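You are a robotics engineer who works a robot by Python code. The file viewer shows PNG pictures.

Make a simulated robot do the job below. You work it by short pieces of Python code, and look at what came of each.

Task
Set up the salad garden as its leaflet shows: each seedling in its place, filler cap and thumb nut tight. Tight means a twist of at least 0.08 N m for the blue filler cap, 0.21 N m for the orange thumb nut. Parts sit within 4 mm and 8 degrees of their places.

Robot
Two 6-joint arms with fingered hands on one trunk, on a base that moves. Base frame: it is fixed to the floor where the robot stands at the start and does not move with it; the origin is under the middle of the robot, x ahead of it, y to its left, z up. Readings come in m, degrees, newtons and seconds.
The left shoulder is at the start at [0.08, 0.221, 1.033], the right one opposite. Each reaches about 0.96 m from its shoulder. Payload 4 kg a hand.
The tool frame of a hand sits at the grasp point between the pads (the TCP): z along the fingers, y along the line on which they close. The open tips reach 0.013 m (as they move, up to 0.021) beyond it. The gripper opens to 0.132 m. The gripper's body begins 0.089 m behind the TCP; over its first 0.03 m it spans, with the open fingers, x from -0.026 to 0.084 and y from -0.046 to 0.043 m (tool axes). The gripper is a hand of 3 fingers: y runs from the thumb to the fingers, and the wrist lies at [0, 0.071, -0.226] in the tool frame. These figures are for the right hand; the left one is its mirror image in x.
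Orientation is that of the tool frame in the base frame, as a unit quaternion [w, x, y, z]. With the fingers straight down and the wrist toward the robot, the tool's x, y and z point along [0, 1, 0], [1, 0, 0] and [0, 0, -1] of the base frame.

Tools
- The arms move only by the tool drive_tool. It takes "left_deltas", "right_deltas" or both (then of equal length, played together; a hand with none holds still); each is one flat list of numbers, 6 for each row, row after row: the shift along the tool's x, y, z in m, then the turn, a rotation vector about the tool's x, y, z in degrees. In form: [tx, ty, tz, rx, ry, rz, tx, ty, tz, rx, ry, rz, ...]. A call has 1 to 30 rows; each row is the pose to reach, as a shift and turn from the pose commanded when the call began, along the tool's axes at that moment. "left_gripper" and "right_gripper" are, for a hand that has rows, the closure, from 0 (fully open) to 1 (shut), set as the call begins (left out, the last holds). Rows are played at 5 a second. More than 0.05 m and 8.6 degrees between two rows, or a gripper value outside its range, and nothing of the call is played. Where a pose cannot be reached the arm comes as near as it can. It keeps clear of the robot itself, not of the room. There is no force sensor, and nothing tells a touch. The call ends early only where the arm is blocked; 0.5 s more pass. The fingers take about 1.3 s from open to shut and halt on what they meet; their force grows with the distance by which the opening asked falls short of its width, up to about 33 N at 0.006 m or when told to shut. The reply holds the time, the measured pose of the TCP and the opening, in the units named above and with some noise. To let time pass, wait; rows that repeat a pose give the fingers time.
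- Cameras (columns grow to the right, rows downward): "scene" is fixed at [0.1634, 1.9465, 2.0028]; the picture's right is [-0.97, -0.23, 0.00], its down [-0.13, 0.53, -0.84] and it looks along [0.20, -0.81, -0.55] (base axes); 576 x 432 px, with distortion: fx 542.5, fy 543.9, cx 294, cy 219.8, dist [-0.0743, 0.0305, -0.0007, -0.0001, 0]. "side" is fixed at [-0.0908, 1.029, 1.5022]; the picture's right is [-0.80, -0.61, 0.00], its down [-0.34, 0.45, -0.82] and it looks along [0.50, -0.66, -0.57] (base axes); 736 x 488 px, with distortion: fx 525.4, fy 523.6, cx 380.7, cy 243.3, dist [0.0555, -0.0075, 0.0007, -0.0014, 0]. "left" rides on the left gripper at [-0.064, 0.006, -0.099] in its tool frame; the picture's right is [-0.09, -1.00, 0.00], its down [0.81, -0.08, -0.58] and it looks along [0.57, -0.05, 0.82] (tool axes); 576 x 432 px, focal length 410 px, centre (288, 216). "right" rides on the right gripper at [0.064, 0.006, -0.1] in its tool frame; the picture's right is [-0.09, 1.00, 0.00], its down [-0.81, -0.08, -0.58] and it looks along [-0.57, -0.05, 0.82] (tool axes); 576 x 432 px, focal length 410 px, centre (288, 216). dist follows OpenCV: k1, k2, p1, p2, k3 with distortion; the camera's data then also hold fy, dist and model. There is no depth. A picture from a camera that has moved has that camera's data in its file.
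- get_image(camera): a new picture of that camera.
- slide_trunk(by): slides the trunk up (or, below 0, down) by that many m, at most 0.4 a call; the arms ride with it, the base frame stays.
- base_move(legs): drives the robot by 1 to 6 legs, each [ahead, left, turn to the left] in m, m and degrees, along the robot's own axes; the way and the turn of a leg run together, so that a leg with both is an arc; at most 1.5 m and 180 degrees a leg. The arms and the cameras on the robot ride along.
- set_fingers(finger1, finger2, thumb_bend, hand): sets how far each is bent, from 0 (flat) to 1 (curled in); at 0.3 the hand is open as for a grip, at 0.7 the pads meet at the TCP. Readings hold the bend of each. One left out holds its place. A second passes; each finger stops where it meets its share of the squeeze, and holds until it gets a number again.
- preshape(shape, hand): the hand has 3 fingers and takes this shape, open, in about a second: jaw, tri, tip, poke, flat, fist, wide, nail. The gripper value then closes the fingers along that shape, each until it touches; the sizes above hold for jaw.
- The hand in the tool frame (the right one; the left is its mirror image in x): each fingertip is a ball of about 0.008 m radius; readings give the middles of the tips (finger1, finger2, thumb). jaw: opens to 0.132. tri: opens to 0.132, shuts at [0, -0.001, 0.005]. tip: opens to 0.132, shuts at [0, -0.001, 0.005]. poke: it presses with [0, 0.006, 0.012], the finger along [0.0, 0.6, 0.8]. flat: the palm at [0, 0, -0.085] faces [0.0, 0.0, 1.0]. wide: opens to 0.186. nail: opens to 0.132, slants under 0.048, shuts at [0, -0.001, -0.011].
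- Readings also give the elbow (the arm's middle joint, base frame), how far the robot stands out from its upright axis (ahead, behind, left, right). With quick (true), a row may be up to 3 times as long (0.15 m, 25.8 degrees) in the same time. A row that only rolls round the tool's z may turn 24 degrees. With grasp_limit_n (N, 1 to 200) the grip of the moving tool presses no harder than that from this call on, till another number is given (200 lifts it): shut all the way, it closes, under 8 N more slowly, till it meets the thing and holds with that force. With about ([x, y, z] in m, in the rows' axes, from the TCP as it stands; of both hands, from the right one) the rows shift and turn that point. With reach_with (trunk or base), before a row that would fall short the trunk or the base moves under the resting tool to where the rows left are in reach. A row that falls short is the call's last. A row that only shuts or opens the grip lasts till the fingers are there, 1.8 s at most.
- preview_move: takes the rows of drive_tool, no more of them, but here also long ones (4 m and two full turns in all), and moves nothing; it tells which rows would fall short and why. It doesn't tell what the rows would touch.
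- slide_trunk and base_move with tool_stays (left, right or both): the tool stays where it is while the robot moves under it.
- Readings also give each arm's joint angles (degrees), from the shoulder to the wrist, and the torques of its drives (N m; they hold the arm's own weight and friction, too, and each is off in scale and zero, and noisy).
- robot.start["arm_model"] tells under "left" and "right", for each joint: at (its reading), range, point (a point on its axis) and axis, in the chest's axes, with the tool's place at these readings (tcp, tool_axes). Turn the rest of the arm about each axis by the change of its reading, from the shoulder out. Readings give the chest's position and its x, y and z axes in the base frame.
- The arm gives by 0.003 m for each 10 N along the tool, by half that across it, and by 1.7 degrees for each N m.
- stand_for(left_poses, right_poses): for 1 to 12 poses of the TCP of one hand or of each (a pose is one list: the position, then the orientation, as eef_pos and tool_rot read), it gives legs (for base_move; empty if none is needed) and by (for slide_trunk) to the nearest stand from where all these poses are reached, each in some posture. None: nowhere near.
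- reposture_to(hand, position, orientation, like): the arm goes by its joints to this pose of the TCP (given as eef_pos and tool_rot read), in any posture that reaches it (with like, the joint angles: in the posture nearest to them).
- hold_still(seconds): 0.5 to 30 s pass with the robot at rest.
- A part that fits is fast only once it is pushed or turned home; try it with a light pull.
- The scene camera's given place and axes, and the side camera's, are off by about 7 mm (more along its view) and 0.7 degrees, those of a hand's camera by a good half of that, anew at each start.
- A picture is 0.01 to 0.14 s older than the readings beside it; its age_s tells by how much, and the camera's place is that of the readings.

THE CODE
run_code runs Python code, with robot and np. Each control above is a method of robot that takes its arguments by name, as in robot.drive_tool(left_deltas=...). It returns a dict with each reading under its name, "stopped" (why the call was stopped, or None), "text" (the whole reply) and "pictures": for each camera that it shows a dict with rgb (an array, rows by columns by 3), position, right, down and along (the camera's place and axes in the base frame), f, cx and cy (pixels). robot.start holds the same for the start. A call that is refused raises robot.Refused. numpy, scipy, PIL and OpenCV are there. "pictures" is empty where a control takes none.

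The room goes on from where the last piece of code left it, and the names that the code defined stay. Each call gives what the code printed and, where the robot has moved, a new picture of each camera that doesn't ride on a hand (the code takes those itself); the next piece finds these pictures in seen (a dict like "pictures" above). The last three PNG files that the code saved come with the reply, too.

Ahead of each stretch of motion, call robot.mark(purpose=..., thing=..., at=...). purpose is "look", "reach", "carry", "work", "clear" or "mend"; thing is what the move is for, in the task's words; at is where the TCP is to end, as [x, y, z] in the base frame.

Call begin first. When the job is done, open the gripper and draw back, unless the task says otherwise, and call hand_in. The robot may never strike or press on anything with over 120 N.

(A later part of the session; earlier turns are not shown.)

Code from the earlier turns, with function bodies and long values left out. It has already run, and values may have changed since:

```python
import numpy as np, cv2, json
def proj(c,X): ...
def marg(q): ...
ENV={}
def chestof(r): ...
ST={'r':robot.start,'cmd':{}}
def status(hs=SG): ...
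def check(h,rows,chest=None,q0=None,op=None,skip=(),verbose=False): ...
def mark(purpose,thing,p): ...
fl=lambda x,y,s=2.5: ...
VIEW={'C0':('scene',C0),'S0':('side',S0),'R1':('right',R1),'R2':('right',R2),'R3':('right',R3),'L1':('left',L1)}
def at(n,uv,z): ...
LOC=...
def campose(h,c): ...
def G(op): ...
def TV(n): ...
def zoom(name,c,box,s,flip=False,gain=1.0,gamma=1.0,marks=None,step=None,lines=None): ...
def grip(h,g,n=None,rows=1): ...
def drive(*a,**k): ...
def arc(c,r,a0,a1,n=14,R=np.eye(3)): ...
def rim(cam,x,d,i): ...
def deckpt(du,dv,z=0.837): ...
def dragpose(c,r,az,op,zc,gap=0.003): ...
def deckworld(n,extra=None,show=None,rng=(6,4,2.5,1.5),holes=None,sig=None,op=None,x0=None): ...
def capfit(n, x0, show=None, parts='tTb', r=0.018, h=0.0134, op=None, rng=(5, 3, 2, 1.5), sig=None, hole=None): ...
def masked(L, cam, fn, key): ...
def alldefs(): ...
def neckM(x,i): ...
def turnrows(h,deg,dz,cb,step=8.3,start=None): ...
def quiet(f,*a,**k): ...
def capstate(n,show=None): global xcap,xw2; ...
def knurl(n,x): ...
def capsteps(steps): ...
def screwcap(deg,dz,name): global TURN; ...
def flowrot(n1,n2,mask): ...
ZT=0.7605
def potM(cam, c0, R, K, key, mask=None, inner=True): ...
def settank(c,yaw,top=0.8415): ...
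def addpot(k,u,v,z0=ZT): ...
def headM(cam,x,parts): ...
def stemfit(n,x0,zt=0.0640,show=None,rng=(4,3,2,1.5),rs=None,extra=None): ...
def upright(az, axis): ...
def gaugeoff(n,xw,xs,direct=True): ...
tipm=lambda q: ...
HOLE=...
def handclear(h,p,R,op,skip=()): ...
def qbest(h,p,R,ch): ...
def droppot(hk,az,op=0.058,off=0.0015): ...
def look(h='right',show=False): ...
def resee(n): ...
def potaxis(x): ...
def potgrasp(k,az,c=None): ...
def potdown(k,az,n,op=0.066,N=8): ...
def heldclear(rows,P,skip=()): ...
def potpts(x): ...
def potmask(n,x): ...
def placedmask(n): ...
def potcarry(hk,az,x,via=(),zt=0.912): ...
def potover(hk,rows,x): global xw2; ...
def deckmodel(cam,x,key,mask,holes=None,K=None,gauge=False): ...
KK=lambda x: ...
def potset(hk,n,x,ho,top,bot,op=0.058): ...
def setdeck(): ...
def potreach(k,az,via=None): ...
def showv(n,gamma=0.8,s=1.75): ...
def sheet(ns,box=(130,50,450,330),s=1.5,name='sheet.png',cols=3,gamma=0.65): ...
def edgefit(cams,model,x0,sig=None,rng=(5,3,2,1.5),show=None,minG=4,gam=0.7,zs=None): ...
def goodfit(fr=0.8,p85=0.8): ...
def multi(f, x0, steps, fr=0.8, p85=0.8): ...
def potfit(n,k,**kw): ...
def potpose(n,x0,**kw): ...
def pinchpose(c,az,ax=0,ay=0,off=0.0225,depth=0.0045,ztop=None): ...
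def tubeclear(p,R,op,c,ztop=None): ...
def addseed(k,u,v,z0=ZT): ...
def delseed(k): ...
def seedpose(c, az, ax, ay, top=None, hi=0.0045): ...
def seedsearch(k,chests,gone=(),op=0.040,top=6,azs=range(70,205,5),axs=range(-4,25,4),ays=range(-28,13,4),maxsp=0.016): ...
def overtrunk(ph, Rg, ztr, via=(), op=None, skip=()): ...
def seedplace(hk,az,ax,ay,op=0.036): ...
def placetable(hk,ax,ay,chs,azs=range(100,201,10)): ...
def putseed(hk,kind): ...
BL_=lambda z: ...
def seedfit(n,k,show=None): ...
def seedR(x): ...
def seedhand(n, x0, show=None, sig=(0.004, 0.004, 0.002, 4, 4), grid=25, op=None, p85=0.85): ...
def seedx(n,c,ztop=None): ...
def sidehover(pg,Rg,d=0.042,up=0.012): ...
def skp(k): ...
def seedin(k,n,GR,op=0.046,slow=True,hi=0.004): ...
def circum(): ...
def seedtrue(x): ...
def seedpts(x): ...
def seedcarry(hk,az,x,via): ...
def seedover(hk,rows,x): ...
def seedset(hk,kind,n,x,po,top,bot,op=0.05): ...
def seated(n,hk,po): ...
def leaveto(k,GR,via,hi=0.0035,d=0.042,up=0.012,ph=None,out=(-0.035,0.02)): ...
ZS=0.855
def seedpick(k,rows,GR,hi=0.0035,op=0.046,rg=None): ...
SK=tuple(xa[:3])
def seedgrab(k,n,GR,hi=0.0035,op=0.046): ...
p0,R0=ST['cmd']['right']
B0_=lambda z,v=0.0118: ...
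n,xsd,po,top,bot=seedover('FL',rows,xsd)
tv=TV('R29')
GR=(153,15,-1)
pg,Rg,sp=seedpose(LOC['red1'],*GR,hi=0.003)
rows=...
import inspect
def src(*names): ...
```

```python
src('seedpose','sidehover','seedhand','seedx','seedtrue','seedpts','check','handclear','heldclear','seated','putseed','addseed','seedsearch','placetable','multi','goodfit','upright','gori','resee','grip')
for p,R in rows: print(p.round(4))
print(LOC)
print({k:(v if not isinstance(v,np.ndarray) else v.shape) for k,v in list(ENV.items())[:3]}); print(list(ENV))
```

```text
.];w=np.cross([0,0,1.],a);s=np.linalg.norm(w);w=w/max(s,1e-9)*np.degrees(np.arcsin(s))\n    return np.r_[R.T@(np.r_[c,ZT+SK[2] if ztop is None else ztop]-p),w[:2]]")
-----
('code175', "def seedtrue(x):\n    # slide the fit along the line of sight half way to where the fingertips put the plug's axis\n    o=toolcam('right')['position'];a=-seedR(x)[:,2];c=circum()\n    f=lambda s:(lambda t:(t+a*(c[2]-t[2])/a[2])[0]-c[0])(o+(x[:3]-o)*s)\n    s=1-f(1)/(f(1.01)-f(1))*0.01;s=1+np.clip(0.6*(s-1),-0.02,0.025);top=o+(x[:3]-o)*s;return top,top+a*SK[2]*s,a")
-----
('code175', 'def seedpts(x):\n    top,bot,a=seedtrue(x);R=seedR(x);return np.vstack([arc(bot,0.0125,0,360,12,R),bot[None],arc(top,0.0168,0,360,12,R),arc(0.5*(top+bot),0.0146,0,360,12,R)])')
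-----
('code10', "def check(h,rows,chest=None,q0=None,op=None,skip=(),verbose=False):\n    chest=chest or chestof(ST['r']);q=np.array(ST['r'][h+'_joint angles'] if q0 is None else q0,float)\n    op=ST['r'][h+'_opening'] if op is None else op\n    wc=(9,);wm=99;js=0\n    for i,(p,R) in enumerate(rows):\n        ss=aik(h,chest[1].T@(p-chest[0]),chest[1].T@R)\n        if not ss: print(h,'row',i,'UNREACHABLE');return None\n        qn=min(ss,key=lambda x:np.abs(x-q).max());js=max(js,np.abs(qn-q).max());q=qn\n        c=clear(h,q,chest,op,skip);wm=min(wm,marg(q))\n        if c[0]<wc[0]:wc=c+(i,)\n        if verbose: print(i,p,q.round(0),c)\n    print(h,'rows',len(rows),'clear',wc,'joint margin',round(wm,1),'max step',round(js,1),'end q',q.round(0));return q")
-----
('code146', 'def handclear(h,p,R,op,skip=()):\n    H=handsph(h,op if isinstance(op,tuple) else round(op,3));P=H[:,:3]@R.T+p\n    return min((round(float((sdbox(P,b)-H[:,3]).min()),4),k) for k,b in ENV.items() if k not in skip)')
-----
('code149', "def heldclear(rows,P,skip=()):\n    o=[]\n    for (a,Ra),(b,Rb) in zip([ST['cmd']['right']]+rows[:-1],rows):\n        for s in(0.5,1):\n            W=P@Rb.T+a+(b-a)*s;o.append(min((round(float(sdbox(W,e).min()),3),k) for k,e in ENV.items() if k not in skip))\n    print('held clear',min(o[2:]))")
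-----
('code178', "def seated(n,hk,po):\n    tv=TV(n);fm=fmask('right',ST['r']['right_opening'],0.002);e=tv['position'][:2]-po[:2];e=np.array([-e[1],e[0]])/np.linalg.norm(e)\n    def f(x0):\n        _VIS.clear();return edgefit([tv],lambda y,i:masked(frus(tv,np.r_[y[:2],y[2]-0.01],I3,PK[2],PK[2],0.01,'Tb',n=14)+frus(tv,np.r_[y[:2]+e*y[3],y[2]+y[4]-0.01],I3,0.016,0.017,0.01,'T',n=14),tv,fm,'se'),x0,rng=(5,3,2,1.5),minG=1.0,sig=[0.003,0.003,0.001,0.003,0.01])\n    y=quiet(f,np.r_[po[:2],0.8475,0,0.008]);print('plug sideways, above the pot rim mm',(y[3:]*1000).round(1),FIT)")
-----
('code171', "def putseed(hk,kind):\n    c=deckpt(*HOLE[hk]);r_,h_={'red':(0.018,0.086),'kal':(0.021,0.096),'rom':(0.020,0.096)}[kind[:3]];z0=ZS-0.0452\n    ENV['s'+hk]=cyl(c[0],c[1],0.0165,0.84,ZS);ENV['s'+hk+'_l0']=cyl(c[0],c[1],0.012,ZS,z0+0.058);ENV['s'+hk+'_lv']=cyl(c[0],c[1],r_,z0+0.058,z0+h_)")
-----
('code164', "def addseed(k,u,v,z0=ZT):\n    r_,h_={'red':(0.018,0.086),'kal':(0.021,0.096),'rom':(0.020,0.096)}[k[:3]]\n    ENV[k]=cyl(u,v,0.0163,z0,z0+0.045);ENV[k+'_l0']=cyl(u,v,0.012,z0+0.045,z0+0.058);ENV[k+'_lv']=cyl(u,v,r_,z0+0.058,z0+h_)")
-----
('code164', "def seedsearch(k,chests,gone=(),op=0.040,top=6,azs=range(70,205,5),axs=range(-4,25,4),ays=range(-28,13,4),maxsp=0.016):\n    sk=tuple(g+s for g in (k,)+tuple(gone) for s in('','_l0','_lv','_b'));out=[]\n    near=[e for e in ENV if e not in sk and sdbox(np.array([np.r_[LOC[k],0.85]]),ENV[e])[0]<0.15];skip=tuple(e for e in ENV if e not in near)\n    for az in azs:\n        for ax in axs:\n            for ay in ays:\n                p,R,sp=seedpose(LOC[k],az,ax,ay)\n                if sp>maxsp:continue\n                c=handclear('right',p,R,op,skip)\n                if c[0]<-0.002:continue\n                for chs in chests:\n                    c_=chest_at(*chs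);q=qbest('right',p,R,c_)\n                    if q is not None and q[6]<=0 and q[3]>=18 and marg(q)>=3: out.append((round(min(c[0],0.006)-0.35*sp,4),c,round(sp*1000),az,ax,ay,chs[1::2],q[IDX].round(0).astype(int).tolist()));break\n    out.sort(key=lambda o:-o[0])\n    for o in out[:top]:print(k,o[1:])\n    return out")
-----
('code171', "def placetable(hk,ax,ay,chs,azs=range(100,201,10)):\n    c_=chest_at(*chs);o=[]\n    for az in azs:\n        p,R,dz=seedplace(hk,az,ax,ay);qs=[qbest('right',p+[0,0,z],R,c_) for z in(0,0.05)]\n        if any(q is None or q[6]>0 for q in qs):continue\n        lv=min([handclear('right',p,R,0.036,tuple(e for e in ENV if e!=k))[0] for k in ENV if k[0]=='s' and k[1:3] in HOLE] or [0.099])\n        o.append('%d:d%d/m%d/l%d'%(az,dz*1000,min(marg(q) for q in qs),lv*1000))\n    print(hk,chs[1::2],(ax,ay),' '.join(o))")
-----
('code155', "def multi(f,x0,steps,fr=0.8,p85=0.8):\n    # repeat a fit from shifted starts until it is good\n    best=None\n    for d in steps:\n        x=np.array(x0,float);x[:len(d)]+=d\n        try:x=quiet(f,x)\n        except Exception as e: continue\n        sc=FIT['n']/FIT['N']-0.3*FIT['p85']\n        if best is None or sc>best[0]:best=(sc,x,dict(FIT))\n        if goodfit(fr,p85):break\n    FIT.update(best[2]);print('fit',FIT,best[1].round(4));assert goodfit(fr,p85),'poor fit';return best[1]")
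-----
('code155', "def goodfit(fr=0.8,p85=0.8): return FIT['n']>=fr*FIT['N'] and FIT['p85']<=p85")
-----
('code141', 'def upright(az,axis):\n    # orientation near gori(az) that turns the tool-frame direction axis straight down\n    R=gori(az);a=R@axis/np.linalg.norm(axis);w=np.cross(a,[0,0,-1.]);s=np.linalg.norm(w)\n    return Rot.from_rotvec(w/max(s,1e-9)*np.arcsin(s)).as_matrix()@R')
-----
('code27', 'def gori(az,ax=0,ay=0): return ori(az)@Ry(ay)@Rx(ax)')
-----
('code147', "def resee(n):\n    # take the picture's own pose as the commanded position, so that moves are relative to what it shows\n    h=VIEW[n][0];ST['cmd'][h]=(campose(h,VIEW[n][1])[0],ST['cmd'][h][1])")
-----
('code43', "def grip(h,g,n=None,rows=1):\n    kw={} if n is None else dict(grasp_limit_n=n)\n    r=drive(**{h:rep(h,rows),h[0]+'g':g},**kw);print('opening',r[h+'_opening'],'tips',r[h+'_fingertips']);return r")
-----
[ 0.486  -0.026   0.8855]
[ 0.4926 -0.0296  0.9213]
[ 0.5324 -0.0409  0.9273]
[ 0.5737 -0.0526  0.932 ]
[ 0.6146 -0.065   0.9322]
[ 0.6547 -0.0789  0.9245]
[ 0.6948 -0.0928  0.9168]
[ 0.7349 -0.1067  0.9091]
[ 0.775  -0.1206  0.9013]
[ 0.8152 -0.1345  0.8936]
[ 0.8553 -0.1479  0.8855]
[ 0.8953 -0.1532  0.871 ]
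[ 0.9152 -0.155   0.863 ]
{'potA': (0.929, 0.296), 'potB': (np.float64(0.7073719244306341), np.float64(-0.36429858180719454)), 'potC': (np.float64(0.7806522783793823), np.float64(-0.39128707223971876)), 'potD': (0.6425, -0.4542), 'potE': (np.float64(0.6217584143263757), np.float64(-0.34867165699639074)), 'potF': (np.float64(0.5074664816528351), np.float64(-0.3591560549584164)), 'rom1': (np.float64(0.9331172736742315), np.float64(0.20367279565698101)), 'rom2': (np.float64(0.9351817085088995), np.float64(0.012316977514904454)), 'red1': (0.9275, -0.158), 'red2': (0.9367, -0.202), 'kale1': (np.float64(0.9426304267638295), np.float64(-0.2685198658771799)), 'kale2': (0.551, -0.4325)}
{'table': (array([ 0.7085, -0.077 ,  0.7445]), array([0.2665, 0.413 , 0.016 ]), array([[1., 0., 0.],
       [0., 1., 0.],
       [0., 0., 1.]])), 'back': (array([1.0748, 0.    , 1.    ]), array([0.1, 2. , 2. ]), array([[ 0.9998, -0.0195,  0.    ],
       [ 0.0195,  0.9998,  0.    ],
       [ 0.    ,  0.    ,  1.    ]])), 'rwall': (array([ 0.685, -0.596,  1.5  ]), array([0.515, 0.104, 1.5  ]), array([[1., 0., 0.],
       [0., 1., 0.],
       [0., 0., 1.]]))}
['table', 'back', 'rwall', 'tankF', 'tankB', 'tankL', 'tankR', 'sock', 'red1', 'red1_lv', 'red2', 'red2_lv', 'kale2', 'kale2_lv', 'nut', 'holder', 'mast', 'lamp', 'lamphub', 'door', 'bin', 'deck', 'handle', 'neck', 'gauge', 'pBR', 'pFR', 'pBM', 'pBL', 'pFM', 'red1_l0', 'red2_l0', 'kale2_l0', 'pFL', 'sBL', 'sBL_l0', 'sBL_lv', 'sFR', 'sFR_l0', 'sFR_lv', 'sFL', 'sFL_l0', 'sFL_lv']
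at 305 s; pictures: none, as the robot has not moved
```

```python
def src(*names):
    D=alldefs()
    for nm in names:
        try: print(D[nm][1])
        except Exception as e: print(nm,'ERR',e)
src('seedpose','sidehover','seedhand','seedx','seedplace','ori','preview','_drive','sync','status','mark','G','rep','shift')
print(ST['cmd']['right'][0], seedpose(LOC['red1'],*GR,hi=0.003))
```

```text
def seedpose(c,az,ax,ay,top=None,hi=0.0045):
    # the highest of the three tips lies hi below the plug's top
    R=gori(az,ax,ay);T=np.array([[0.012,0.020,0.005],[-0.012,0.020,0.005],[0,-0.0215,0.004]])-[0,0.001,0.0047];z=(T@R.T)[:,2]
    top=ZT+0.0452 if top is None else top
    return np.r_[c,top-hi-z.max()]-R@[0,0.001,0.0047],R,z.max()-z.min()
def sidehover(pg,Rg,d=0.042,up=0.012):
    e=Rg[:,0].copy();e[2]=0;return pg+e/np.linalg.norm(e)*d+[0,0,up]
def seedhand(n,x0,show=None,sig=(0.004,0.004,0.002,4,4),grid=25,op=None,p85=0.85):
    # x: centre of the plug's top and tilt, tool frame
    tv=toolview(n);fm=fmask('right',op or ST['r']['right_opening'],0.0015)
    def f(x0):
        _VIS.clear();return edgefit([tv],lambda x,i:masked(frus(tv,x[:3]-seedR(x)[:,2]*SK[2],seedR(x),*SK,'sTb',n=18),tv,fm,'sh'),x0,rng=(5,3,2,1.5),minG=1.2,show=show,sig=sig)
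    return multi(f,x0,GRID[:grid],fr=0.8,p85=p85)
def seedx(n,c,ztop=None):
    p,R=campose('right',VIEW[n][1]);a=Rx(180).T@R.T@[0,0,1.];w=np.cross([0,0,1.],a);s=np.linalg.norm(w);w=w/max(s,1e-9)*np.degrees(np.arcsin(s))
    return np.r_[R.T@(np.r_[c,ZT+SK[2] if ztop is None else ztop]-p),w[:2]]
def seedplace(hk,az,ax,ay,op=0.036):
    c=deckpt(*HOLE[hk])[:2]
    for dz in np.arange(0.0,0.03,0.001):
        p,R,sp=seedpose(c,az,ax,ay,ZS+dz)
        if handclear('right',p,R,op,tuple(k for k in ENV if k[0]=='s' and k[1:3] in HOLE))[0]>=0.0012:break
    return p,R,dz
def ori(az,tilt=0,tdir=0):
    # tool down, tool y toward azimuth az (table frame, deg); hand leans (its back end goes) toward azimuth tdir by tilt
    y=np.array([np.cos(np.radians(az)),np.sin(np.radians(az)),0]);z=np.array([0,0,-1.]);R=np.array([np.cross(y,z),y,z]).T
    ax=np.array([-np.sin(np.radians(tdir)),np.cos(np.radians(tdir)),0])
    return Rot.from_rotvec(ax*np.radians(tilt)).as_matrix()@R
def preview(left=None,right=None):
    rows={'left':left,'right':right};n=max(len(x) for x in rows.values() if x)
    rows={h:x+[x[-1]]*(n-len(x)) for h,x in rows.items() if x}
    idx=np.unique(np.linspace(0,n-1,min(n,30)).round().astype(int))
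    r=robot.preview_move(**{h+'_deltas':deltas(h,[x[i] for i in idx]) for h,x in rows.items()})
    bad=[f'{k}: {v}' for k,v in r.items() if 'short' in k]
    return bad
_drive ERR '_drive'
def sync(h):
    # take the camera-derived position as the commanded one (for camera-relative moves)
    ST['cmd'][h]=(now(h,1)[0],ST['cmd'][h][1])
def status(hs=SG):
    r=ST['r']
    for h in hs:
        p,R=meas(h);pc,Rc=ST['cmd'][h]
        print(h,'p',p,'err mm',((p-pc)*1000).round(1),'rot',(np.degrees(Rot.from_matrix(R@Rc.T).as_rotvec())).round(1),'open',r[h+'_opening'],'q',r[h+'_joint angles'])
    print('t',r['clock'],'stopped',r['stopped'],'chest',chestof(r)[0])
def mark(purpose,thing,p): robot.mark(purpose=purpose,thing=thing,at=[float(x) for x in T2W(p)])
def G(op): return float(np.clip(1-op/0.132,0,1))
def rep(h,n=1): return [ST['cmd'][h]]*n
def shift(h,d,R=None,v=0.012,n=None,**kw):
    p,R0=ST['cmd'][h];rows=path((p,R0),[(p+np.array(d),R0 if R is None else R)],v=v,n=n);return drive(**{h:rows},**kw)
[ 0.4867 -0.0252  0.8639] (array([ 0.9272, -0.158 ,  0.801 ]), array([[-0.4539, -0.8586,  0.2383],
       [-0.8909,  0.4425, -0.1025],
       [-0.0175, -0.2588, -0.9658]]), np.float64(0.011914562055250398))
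at 305 s; pictures: none, as the robot has not moved
```

```python
check('right',rows,op=0.05)
drive(right=rows);status(['right']);n=look(show=True);c=seedfit(n,'red1');print(c)
```

```text
right rows 13 clear (0.002, 'sFL_lv', 'finger', 1) joint margin 11.1 max step 11.5 end q [ -11.   27.    0.   67.  -40.  -52. -128.]
right p [ 0.9153 -0.1563  0.8645] err mm [ 0.1 -1.4  1.5] rot [-0. -0.  0.] open 0.0504 q [-10.8, 26.0, 0.0, 67.9, -39.2, -52.4, -128.5]
t 307.9 stopped None chest [0.1873 0.011  1.3997]
fit {'n': 79, 'N': 84, 'med': 0.21, 'p85': 0.55} [ 0.9267 -0.1564]
[ 0.9267 -0.1564]
at 308 s; pictures: scene, side, last.png
```

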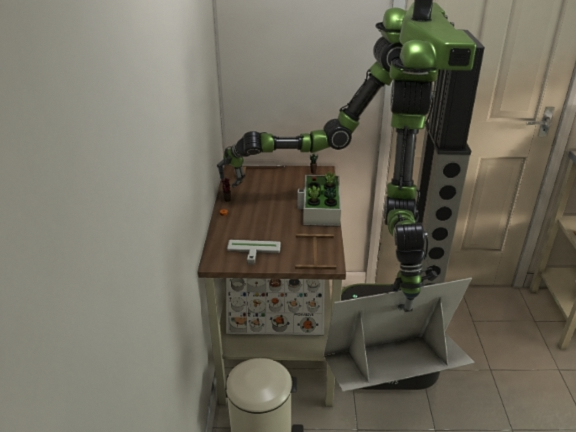

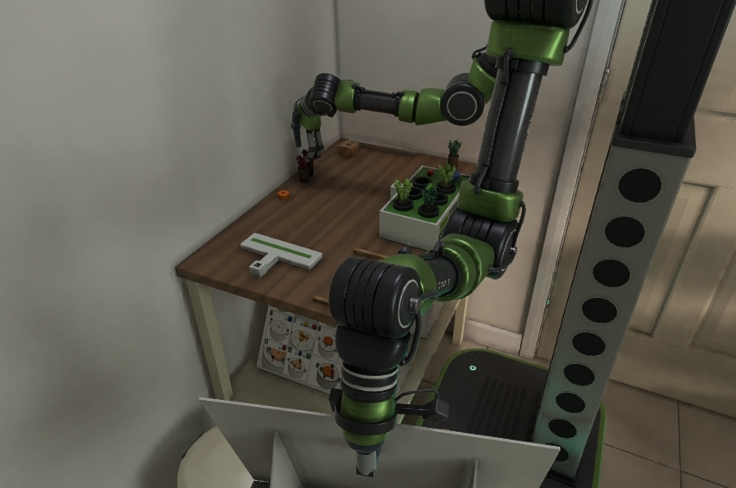

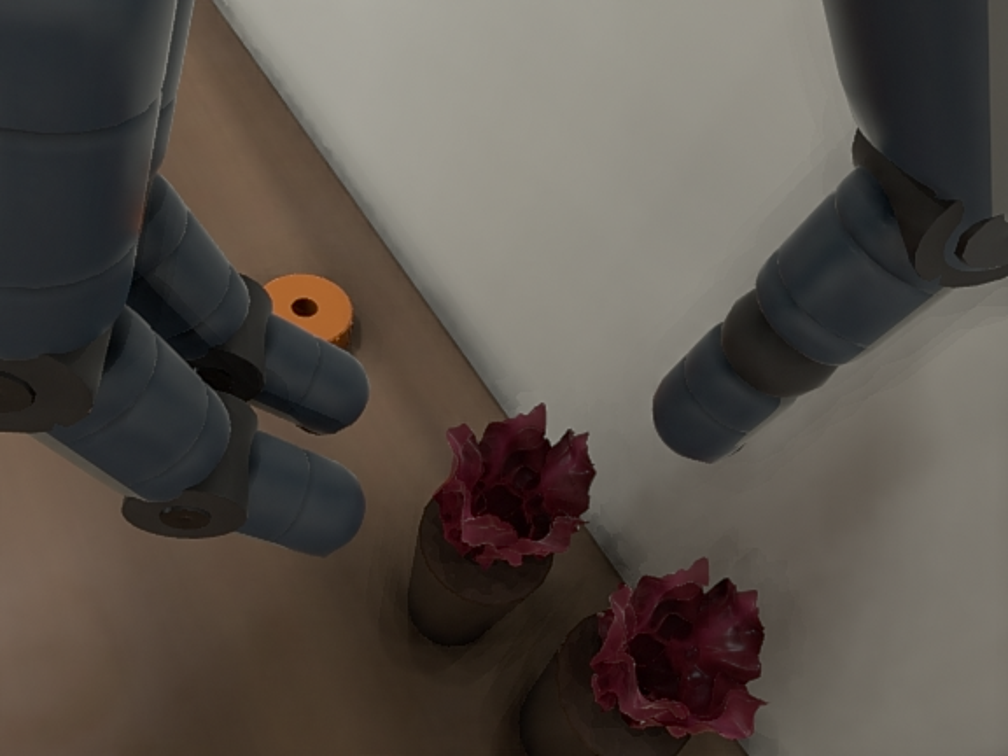

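```python
LOC['red1']=tuple(c);addseed('red1',*c)
c2=seedfit(n,'red2');LOC['red2']=tuple(c2);addseed('red2',*c2)
resee(n);pg,Rg,sp=seedpose(c,*GR,hi=0.003);p0=ST['cmd']['right'][0];print(p0,pg)
def prof(S): return [(p0+(pg-p0)*np.array([min(1,a),min(1,a),s]),Rg) for a,s in S]
for nm,S in dict(straight=[(s,s) for s in np.linspace(0.1,1,10)],early=[(2*s,s) for s in np.linspace(0.1,1,10)],early3=[(3*s,s) for s in np.linspace(0.1,1,10)]).items():
  for op in (0.042,0.046,0.05):
    print(nm,op,[ (round(handclear('right',p,R,op)[0]*1000),handclear('right',p,R,op)[1][-3:]) for p,R in prof(S)], handclear('right',pg,Rg,op,('red1','red1_l0','red1_lv')))
```

```text
fit {'n': 55, 'N': 84, 'med': 0.53, 'p85': 1.03} [ 0.9427 -0.1918]
Traceback (most recent call last):
  File "code192", line 2, in <module>
    c2=seedfit(n,'red2');LOC['red2']=tuple(c2);addseed('red2',*c2)
  File "code172", line 6, in seedfit
    return multi(f,LOC[k],GRID[:49],fr=0.85)
  File "code155", line 17, in multi
    FIT.update(best[2]);print('fit',FIT,best[1].round(4));assert goodfit(fr,p85),'poor fit';return best[1]
                                                                 ~~~~~~~^^^^^^^^
AssertionError: poor fit
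at 308 s; pictures: none, as the robot has not moved
```

```python
tv=TV(n)
im=np.ascontiguousarray(np.asarray(VIEW[n][1]['rgb'],np.uint8));im=cv2.resize(np.clip(im*1.6,0,255).astype(np.uint8),None,fx=2,fy=2)
for cc_,col in (((0.9367,-0.202),(0,255,0)),((0.9427,-0.1918),(255,255,0)),(tuple(c),(0,255,255))):
    for z,r_ in ((ZT,SK[0]),(ZT+SK[2],SK[1])):
        P=np.array([[cc_[0]+r_*np.cos(a),cc_[1]+r_*np.sin(a),z] for a in np.linspace(0,2*np.pi,40)])
        for u,v in np.atleast_2d(proj(tv,P)): cv2.circle(im,(int(u*2+0.5),int(v*2+0.5)),1,col,-1)
from PIL import Image
Image.fromarray(im[400:,350:1000]).save('o.png')
resee(n);pg,Rg,sp=seedpose(c,*GR,hi=0.003);p0=ST['cmd']['right'][0];print(p0,pg)
def prof(S): return [(p0+(pg-p0)*np.array([min(1,a),min(1,a),s]),Rg) for a,s in S]
for nm,S in dict(straight=[(s,s) for s in np.linspace(0.1,1,10)],early=[(2*s,s) for s in np.linspace(0.1,1,10)],early3=[(3*s,s) for s in np.linspace(0.1,1,10)]).items():
  for op in (0.042,0.046,0.05):
    print(nm,op,[ (round(handclear('right',p,R,op)[0]*1000),handclear('right',p,R,op)[1][-3:]) for p,R in prof(S)], handclear('right',pg,Rg,op,('red1','red1_l0','red1_lv')))
```

```text
[ 0.9146 -0.1556  0.8642] [ 0.9265 -0.1563  0.801 ]
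straight 0.042 [(7, '_lv'), (1, '_lv'), (-3, '_lv'), (-3, '_lv'), (-2, '_lv'), (0, '_lv'), (0, '_lv'), (2, '_lv'), (5, 'ed1'), (5, 'ed1')] (0.0078, 'back')
straight 0.046 [(8, '_lv'), (2, '_lv'), (-1, '_lv'), (-1, '_lv'), (0, '_lv'), (1, '_lv'), (2, '_lv'), (4, '_lv'), (7, '_lv'), (7, 'ed1')] (0.0069, 'back')
straight 0.05 [(9, '_lv'), (4, '_lv'), (1, '_lv'), (1, '_lv'), (2, '_lv'), (3, '_lv'), (4, '_lv'), (6, '_lv'), (7, 'ack'), (6, 'ack')] (0.0059, 'back')
early 0.042 [(7, '_lv'), (2, '_lv'), (0, '_lv'), (2, '_lv'), (3, '_lv'), (4, '_lv'), (4, '_lv'), (4, '_lv'), (5, 'ed1'), (5, 'ed1')] (0.0078, 'back')
early 0.046 [(8, '_lv'), (3, '_lv'), (2, '_lv'), (4, '_lv'), (5, '_lv'), (6, '_lv'), (6, '_lv'), (6, '_lv'), (7, 'ed1'), (7, 'ed1')] (0.0069, 'back')
early 0.05 [(9, '_lv'), (5, '_lv'), (4, '_lv'), (5, '_lv'), (6, 'ack'), (6, 'ack'), (6, 'ack'), (6, 'ack'), (6, 'ack'), (6, 'ack')] (0.0059, 'back')
early3 0.042 [(7, '_lv'), (3, '_lv'), (3, '_lv'), (3, '_lv'), (3, '_lv'), (4, '_lv'), (4, '_lv'), (4, '_lv'), (5, 'ed1'), (5, 'ed1')] (0.0078, 'back')
early3 0.046 [(8, '_lv'), (5, '_lv'), (5, '_lv'), (5, '_lv'), (5, '_lv'), (6, '_lv'), (6, '_lv'), (6, '_lv'), (7, 'ed1'), (7, 'ed1')] (0.0069, 'back')
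early3 0.05 [(10, '_lv'), (7, '_lv'), (7, '_lv'), (6, 'ack'), (6, 'ack'), (6, 'ack'), (6, 'ack'), (6, 'ack'), (6, 'ack'), (6, 'ack')] (0.0059, 'back')
at 308 s; pictures: o.png
```

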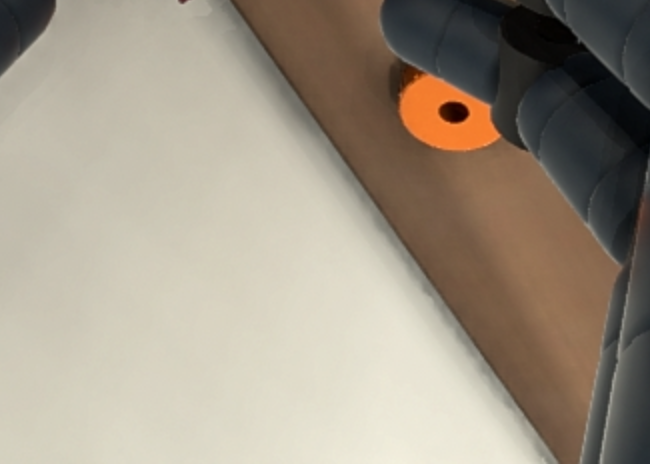

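```python
Image.fromarray(np.ascontiguousarray(im[::-1,::-1][400:,400:950])).resize((1100,928)).save('o.png')
```

```text
at 308 s; pictures: o.png
```

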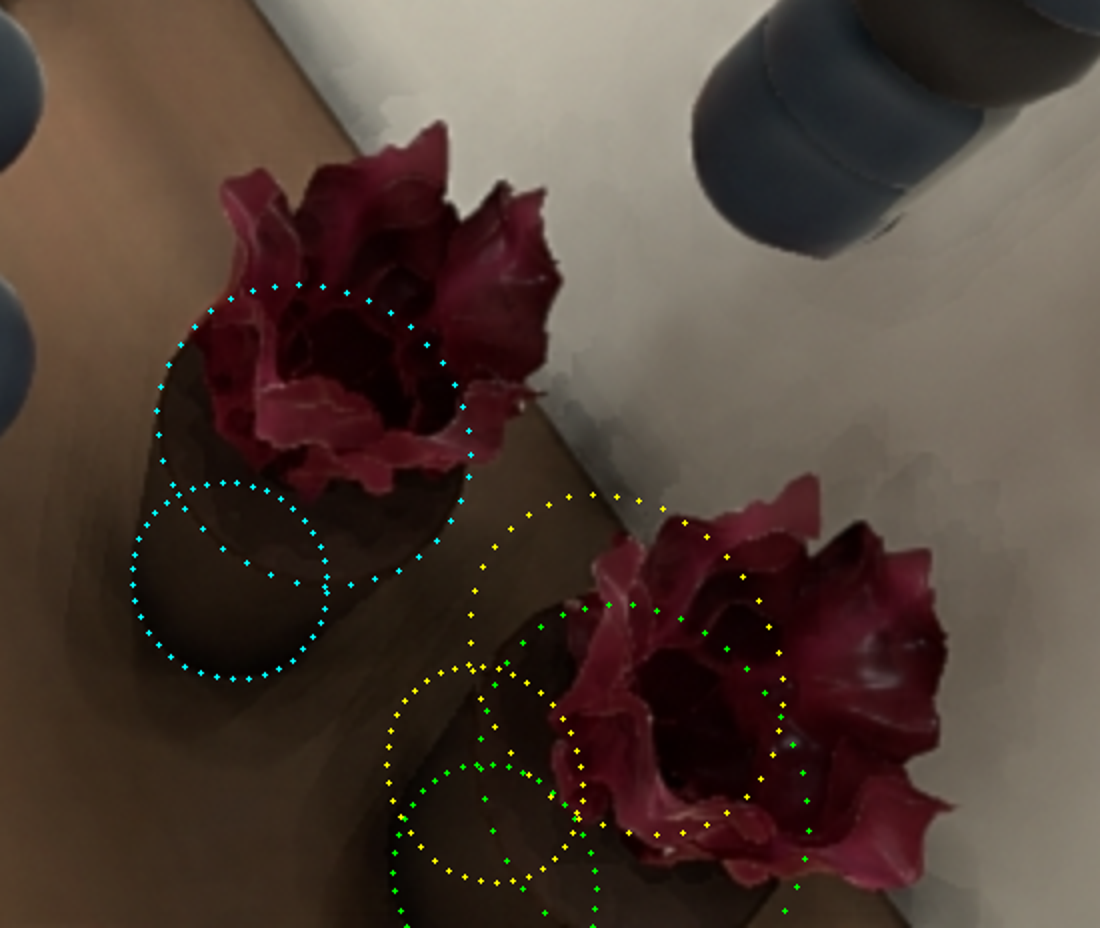

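```python
LOC['red2']=(0.9360,-0.2005);addseed('red2',*LOC['red2'])
rows=prof([(0.3,0.06),(0.7,0.2),(1,0.42),(1,0.66),(1,0.88),(1,1)])
check('right',rows,op=0.05)
drive(right=rows);status(['right'])
n=look(show=True);x=seedhand(n,seedx(n,c),sig=(0.004,0.004,0.001,0.5,0.5));want=Rg.T@(np.r_[c,ZT+SK[2]]-pg);print('off mm',((x[:3]-want)*1000).round(1))
assert np.abs(x[:3]-want).max()<0.003
r=grip('right',1.0,5);n=look(show=True);delseed('red1');xsd=seedhand(n,x);print(seedtrue(xsd))
```

```text
right rows 6 clear (0.006, 'back', 'finger', 2) joint margin 44.7 max step 4.1 end q [ -11.   31.    0.   49.  -48.  -42. -116.]
right p [ 0.9294 -0.1568  0.7988] err mm [ 2.9 -0.5 -2.2] rot [-0. -0.  0.] open 0.0504 q [-10.5, 31.2, 0.0, 48.5, -48.1, -41.8, -115.4]
t 309.5 stopped None chest [0.1877 0.0111 1.3997]
fit {'n': 107, 'N': 108, 'med': 0.22, 'p85': 0.52} [  0.0022   0.0002  -0.009  -15.0823  -1.2397]
off mm [ 2.3  1.7 -4.6]
Traceback (most recent call last):
  File "code195", line 6, in <module>
    assert np.abs(x[:3]-want).max()<0.003
           ^^^^^^^^^^^^^^^^^^^^^^^^^^^^^^
AssertionError
at 310 s; pictures: scene, side, last.png
```

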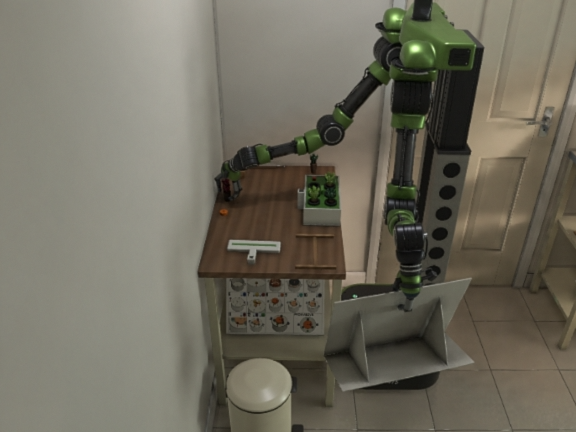

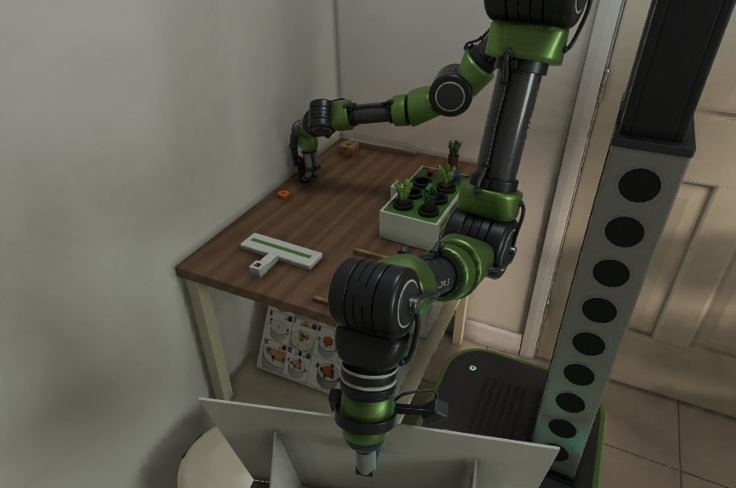

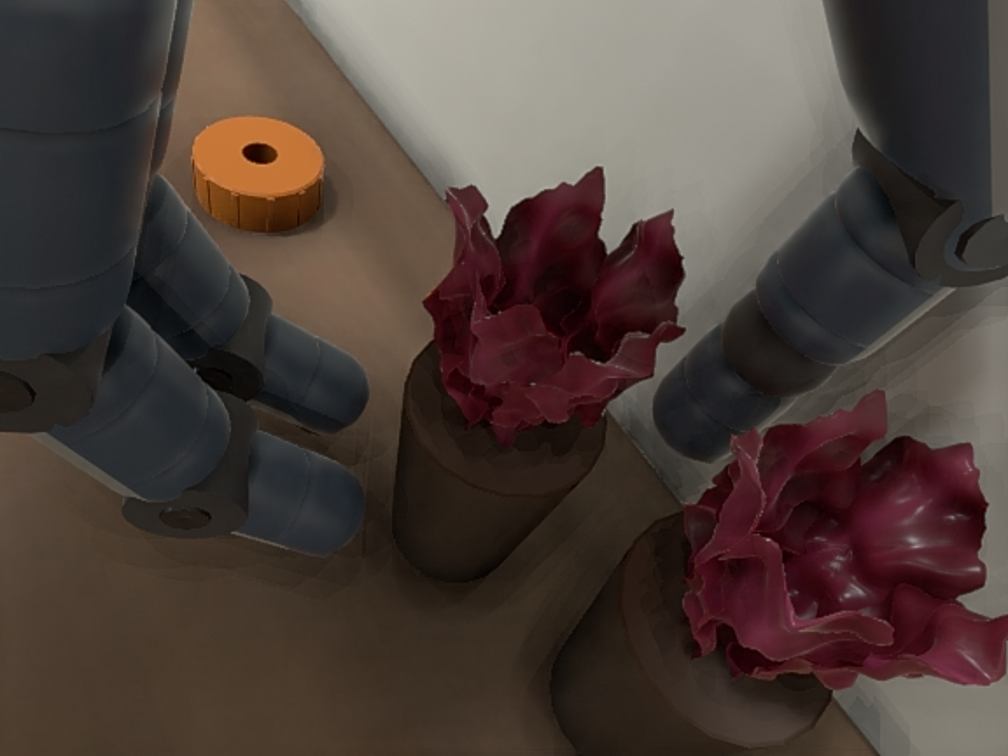

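```python
p,R=campose('right',VIEW[n][1]);d=R@((x[:3]-want)*[1,1,0.8]);print(d*1000,p)
resee(n);rows=[(p+0.6*d,Rg),(p+d,Rg)]
drive(right=rows,rg=G(0.042));status(['right'])
n=look();x=seedhand(n,want.tolist()+list(x[3:]),sig=(0.004,0.004,0.001,0.5,0.5));print('off mm',((x[:3]-want)*1000).round(1))
assert np.abs(x[:3]-want).max()<0.003
r=grip('right',1.0,5);n=look(show=True);delseed('red1');xsd=seedhand(n,x);print(seedtrue(xsd))
```

```text
[-3.3817 -0.9557  3.0814] [ 0.929  -0.1575  0.7984]
right p [ 0.9276 -0.1577  0.8022] err mm [2.  0.8 0.7] rot [-0. -0.  0.] open 0.0413 q [-10.4, 30.2, 0.0, 50.7, -47.1, -42.6, -116.8]
t 310.5 stopped None chest [0.1877 0.0111 1.3997]
fit {'n': 106, 'N': 107, 'med': 0.18, 'p85': 0.54} [ -0.0002  -0.0006  -0.0052 -14.9301  -1.264 ]
off mm [-0.1  0.9 -0.8]
opening 0.0281 tips [[0.0115, 0.0219, 0.0041], [-0.0119, 0.0218, 0.0055], [0.0, -0.022, 0.0037]]
fit {'n': 72, 'N': 72, 'med': 0.21, 'p85': 0.53} [  0.0008   0.0006  -0.0083 -12.291   -0.896 ]
(array([ 0.0001,  0.0005, -0.0074]), array([0.0008, 0.0103, 0.0372]), array([0.0155, 0.2129, 0.977 ]))
at 312 s; pictures: scene, side, last.png
```

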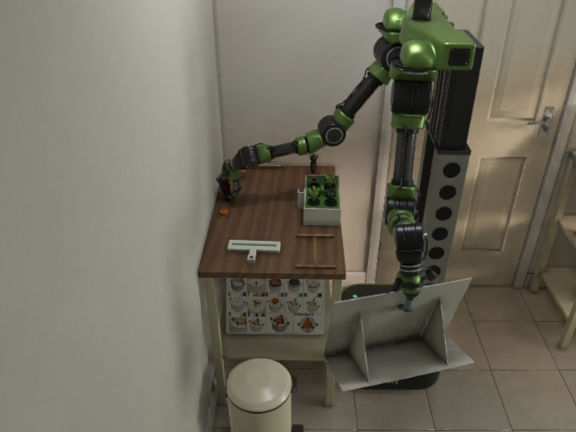

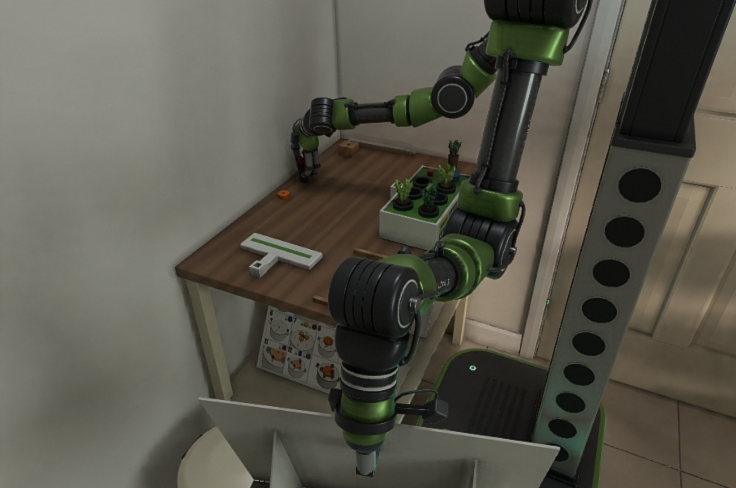

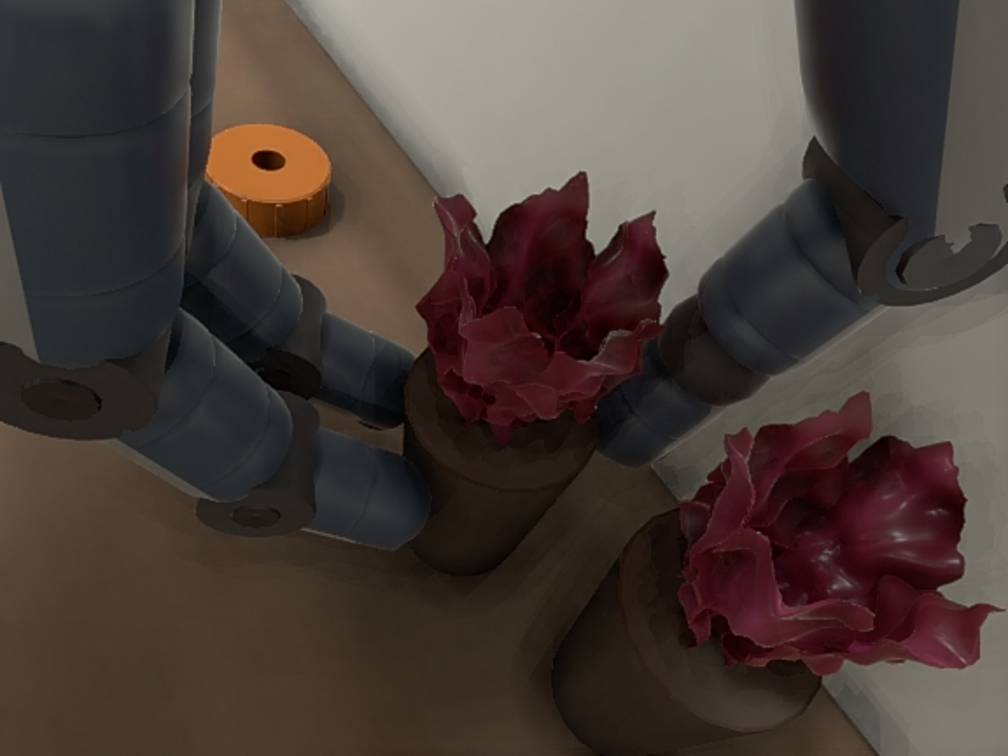

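```python
def placeopts(hk,x,azs,op=0.05):
    top,bot,a=seedtrue(x);ch=chestof(ST['r']);c=deckpt(*HOLE[hk]);lv=tuple(k for k in ENV if k[0]=='s' and k[1:3] in HOLE and len(k)>3)
    for az in azs:
        R=upright(az,a);pz=np.r_[c[:2],ZS]-R@top
        for dz in np.arange(0.001,0.04,0.0005):
            if min(handclear('right',pz+[0,0,dz],R,o,lv)[0] for o in(0.028,0.036,op))>=0.0015:break
        q=qbest('right',pz+[0,0,dz],R,ch);q2=qbest('right',pz+[0,0,0.09],R,ch)
        nl=tuple(k for k in ENV if k not in lv)
        print(az,'drop',round(dz*1000,1),'leaves',[min(handclear('right',pz+[0,0,dz+z],R,o,nl) for z in np.arange(0,0.07,0.005)) for o in (0.028,op)],None if q is None else (round(marg(q)),q.round(0)),None if q2 is None else round(marg(q2)))
placeopts('FM',xsd,range(130,181,5))
```

```text
130 drop 19.5 leaves [(-0.0009, 'sFL_lv'), (-0.0, 'sFL_lv')] (6, array([ -55.,  -20.,    0.,  123.,  -54., -109.,  -90.])) -1
135 drop 19.5 leaves [(0.0039, 'sFL_lv'), (0.004, 'sFL_lv')] (10, array([ -56.,  -22.,    0.,  124.,  -54., -105.,  -92.])) 2
140 drop 19.5 leaves [(0.0079, 'sFL_lv'), (0.008, 'sFL_lv')] (14, array([ -56.,  -23.,    0.,  125.,  -54., -101.,  -95.])) 6
145 drop 19.5 leaves [(0.0111, 'sFL_lv'), (0.012, 'sFL_lv')] (18, array([-56., -25.,   0., 126., -53., -97., -97.])) 10
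150 drop 19.5 leaves [(0.0144, 'sFL_lv'), (0.0152, 'sFL_lv')] (20, array([ -56.,  -27.,    0.,  127.,  -52.,  -93., -100.])) 9
155 drop 19.5 leaves [(0.0177, 'sFL_lv'), (0.0178, 'sFL_lv')] (19, array([ -55.,  -28.,    0.,  128.,  -51.,  -88., -103.])) 8
160 drop 19.5 leaves [(0.0199, 'sFL_lv'), (0.0204, 'sFL_lv')] (18, array([ -55.,  -30.,    0.,  129.,  -50.,  -83., -106.])) 7
165 drop 19.5 leaves [(0.0215, 'sFL_lv'), (0.0231, 'sFL_lv')] (17, array([ -54.,  -32.,    0.,  130.,  -49.,  -78., -109.])) 6
170 drop 19.5 leaves [(0.0232, 'sFL_lv'), (0.0259, 'sFL_lv')] (16, array([ -52.,  -33.,    0.,  131.,  -47.,  -73., -113.])) 5
175 drop 19.5 leaves [(0.025, 'sFL_lv'), (0.0287, 'sFL_lv')] (15, array([ -50.,  -35.,    0.,  132.,  -45.,  -68., -117.])) 4
180 drop 19.5 leaves [(0.0269, 'sFL_lv'), (0.0314, 'sFL_lv')] (15, array([ -48.,  -36.,    0.,  132.,  -42.,  -62., -122.])) 4
at 312 s; pictures: none, as the robot has not moved
```

```python
rows=seedcarry('FM',150,xsd,[(0.918,-0.154,0.825,0.0),(0.86,-0.145,0.87,0.1),(0.67,-0.12,0.92,0.6),(0.55,-0.112,0.922,0.95)])
for p,R in rows:print(p.round(3))
```

```text
right rows 13 clear (0.004, 'red2_lv', 'finger', 0) joint margin 14.7 max step 13.5 end q [ -56.  -26.    0.  131.  -53.  -96. -104.]
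held clear (0.007, 'handle')
[]
[ 0.918 -0.155  0.819]
[ 0.89  -0.15   0.847]
[ 0.856 -0.145  0.869]
[ 0.818 -0.139  0.881]
[ 0.779 -0.134  0.891]
[ 0.74  -0.129  0.902]
[ 0.7   -0.124  0.912]
[ 0.661 -0.12   0.92 ]
[ 0.62  -0.117  0.921]
[ 0.579 -0.114  0.922]
[ 0.54  -0.109  0.917]
[ 0.504 -0.097  0.902]
[ 0.486 -0.091  0.895]
at 312 s; pictures: scene, side
```

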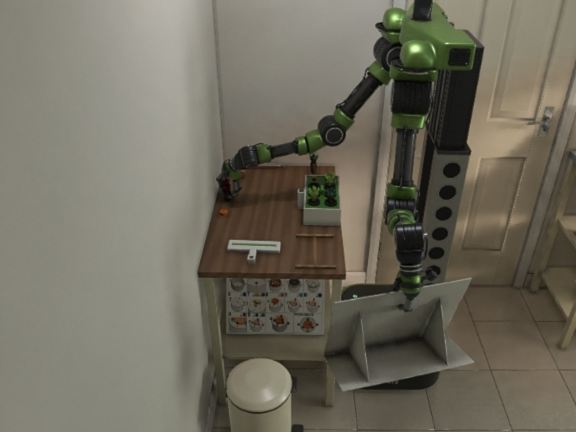

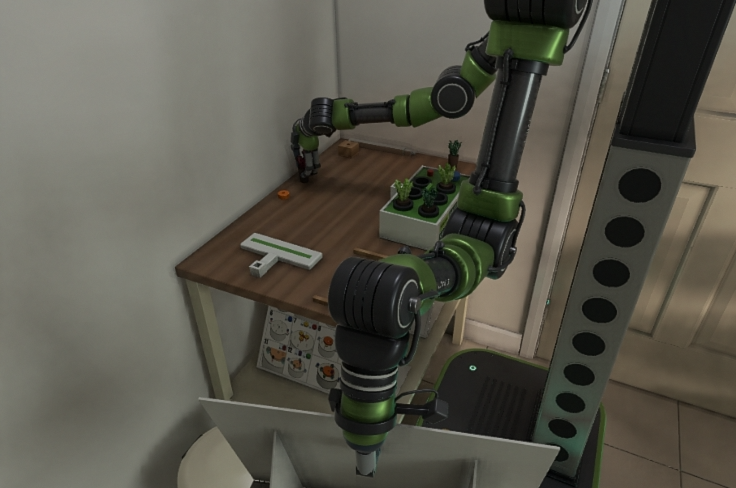

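```python
rows=seedcarry('FM',150,xsd,[(0.918,-0.154,0.825,0.0),(0.86,-0.145,0.87,0.1),(0.67,-0.12,0.92,0.6),(0.50,-0.098,0.922,1.0)])
mark('carry','red seedling',rows[-1][0]-[0,0,0.025])
n,xsd,po,top,bot=seedover('FM',rows,xsd)
```

```text
right rows 13 clear (0.004, 'red2_lv', 'finger', 0) joint margin 13.3 max step 13.7 end q [ -56.  -26.    0.  131.  -53.  -96. -104.]
held clear (0.009, 'pFM')
[]
fit {'n': 70, 'N': 73, 'med': 0.19, 'p85': 0.55} [  0.0014   0.001   -0.0099 -11.1884   0.3863]
fit {'n': 77, 'N': 79, 'med': 0.31, 'p85': 0.77} [ 0.4839 -0.0914  0.8486]
pot-nominal [-0.2 -0.8  1.6]
top-pot [-0.8  2.  56. ] bottom-pot [ 0.5  2.5 10.2]
at 316 s; pictures: scene, side, last.png
```

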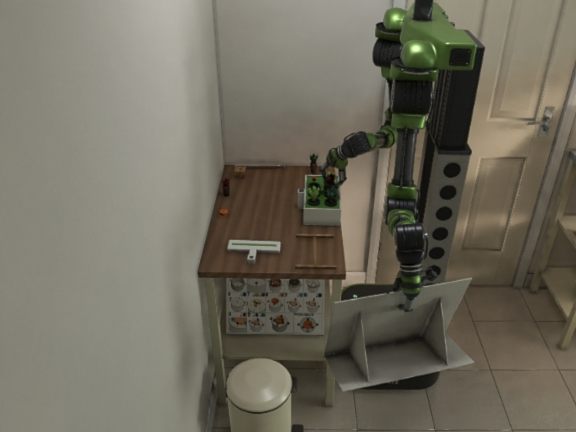

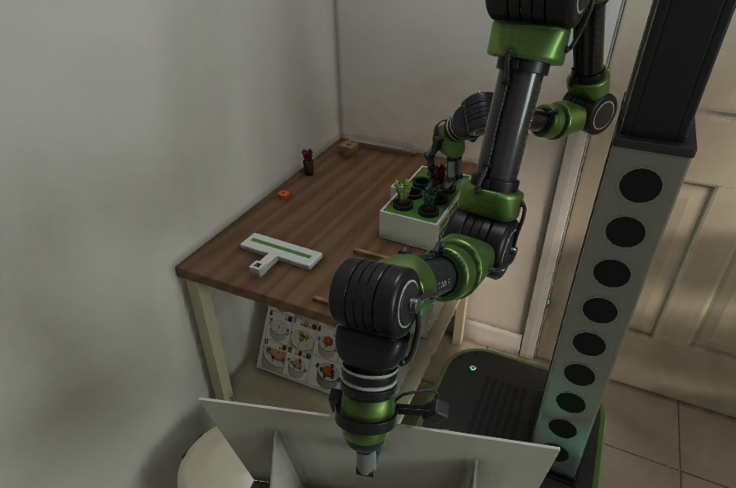

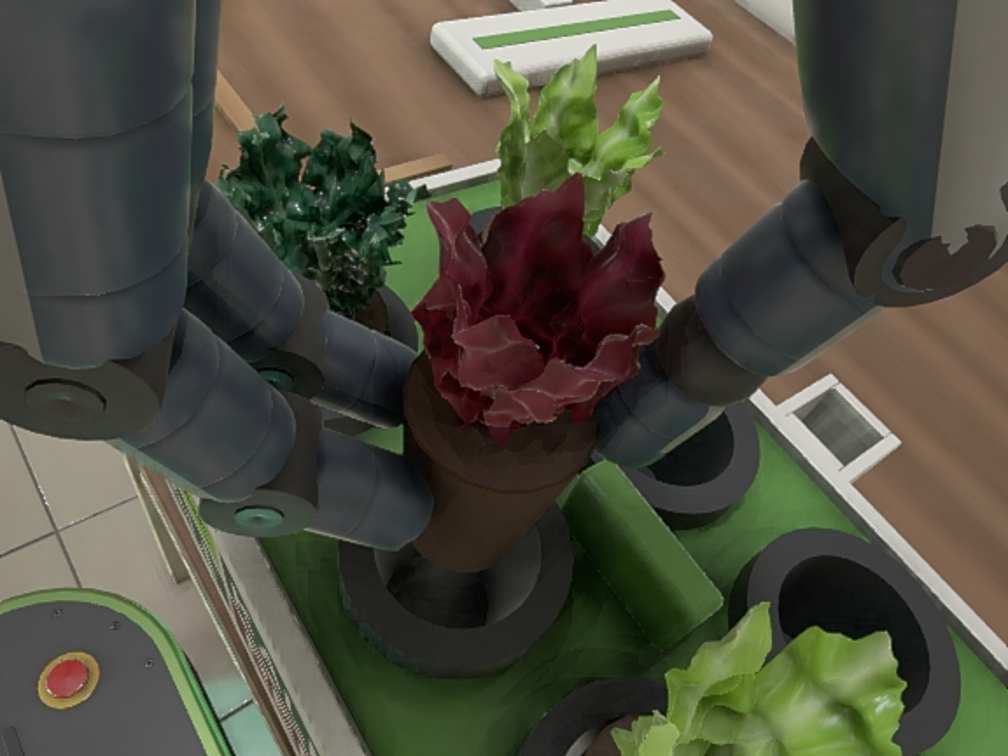

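```python
n=seedset('FM','red',n,xsd,po,top,bot)
print(ST['cmd']['right'][0])
seedsearch('red2',[(0.186,0.012,0.7,1.399)],azs=range(110,136,3),axs=range(-2,7,2),ays=range(-12,3,2),op=0.046);
```

```text
drop mm 20.5 leaves (0.017, 'sFL_lv')
right p [ 0.4867 -0.0909  0.8682] err mm [0.9 1.6 0.9] rot [ 0.  -0.2  0.1] open 0.0267 q [-55.7, -26.9, 0.0, 127.4, -52.2, -92.6, -99.9]
t 317.3 stopped None chest [0.1852 0.0108 1.3995]
fit {'n': 69, 'N': 73, 'med': 0.25, 'p85': 0.73} [ 0.001   0.0009 -0.0091 -9.8886  1.6801]
leaves moved px [0.4 0.3]
plug sideways, above the pot rim mm [ 0.6 11.4] {'n': 65, 'N': 71, 'med': 0.39, 'p85': 1.03}
[ 0.4858 -0.0925  0.8673]
red2 ((0.0076, 'back'), 2, 122, 0, -4, (0.012, 1.399), [-5, 50, 19, -43, -54, -94])
red2 ((0.0139, 'back'), 3, 116, 0, -6, (0.012, 1.399), [-5, 49, 21, -43, -57, -88])
red2 ((0.0106, 'back'), 3, 119, -2, -6, (0.012, 1.399), [-4, 48, 22, -40, -55, -94])
red2 ((0.0116, 'back'), 3, 119, 0, -6, (0.012, 1.399), [-5, 47, 25, -42, -57, -93])
red2 ((0.008, 'back'), 3, 122, -2, -6, (0.012, 1.399), [-4, 47, 26, -39, -54, -98])
red2 ((0.0091, 'back'), 3, 122, 0, -6, (0.012, 1.399), [-4, 45, 28, -41, -56, -96])
at 319 s; pictures: scene, side, last.png
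```

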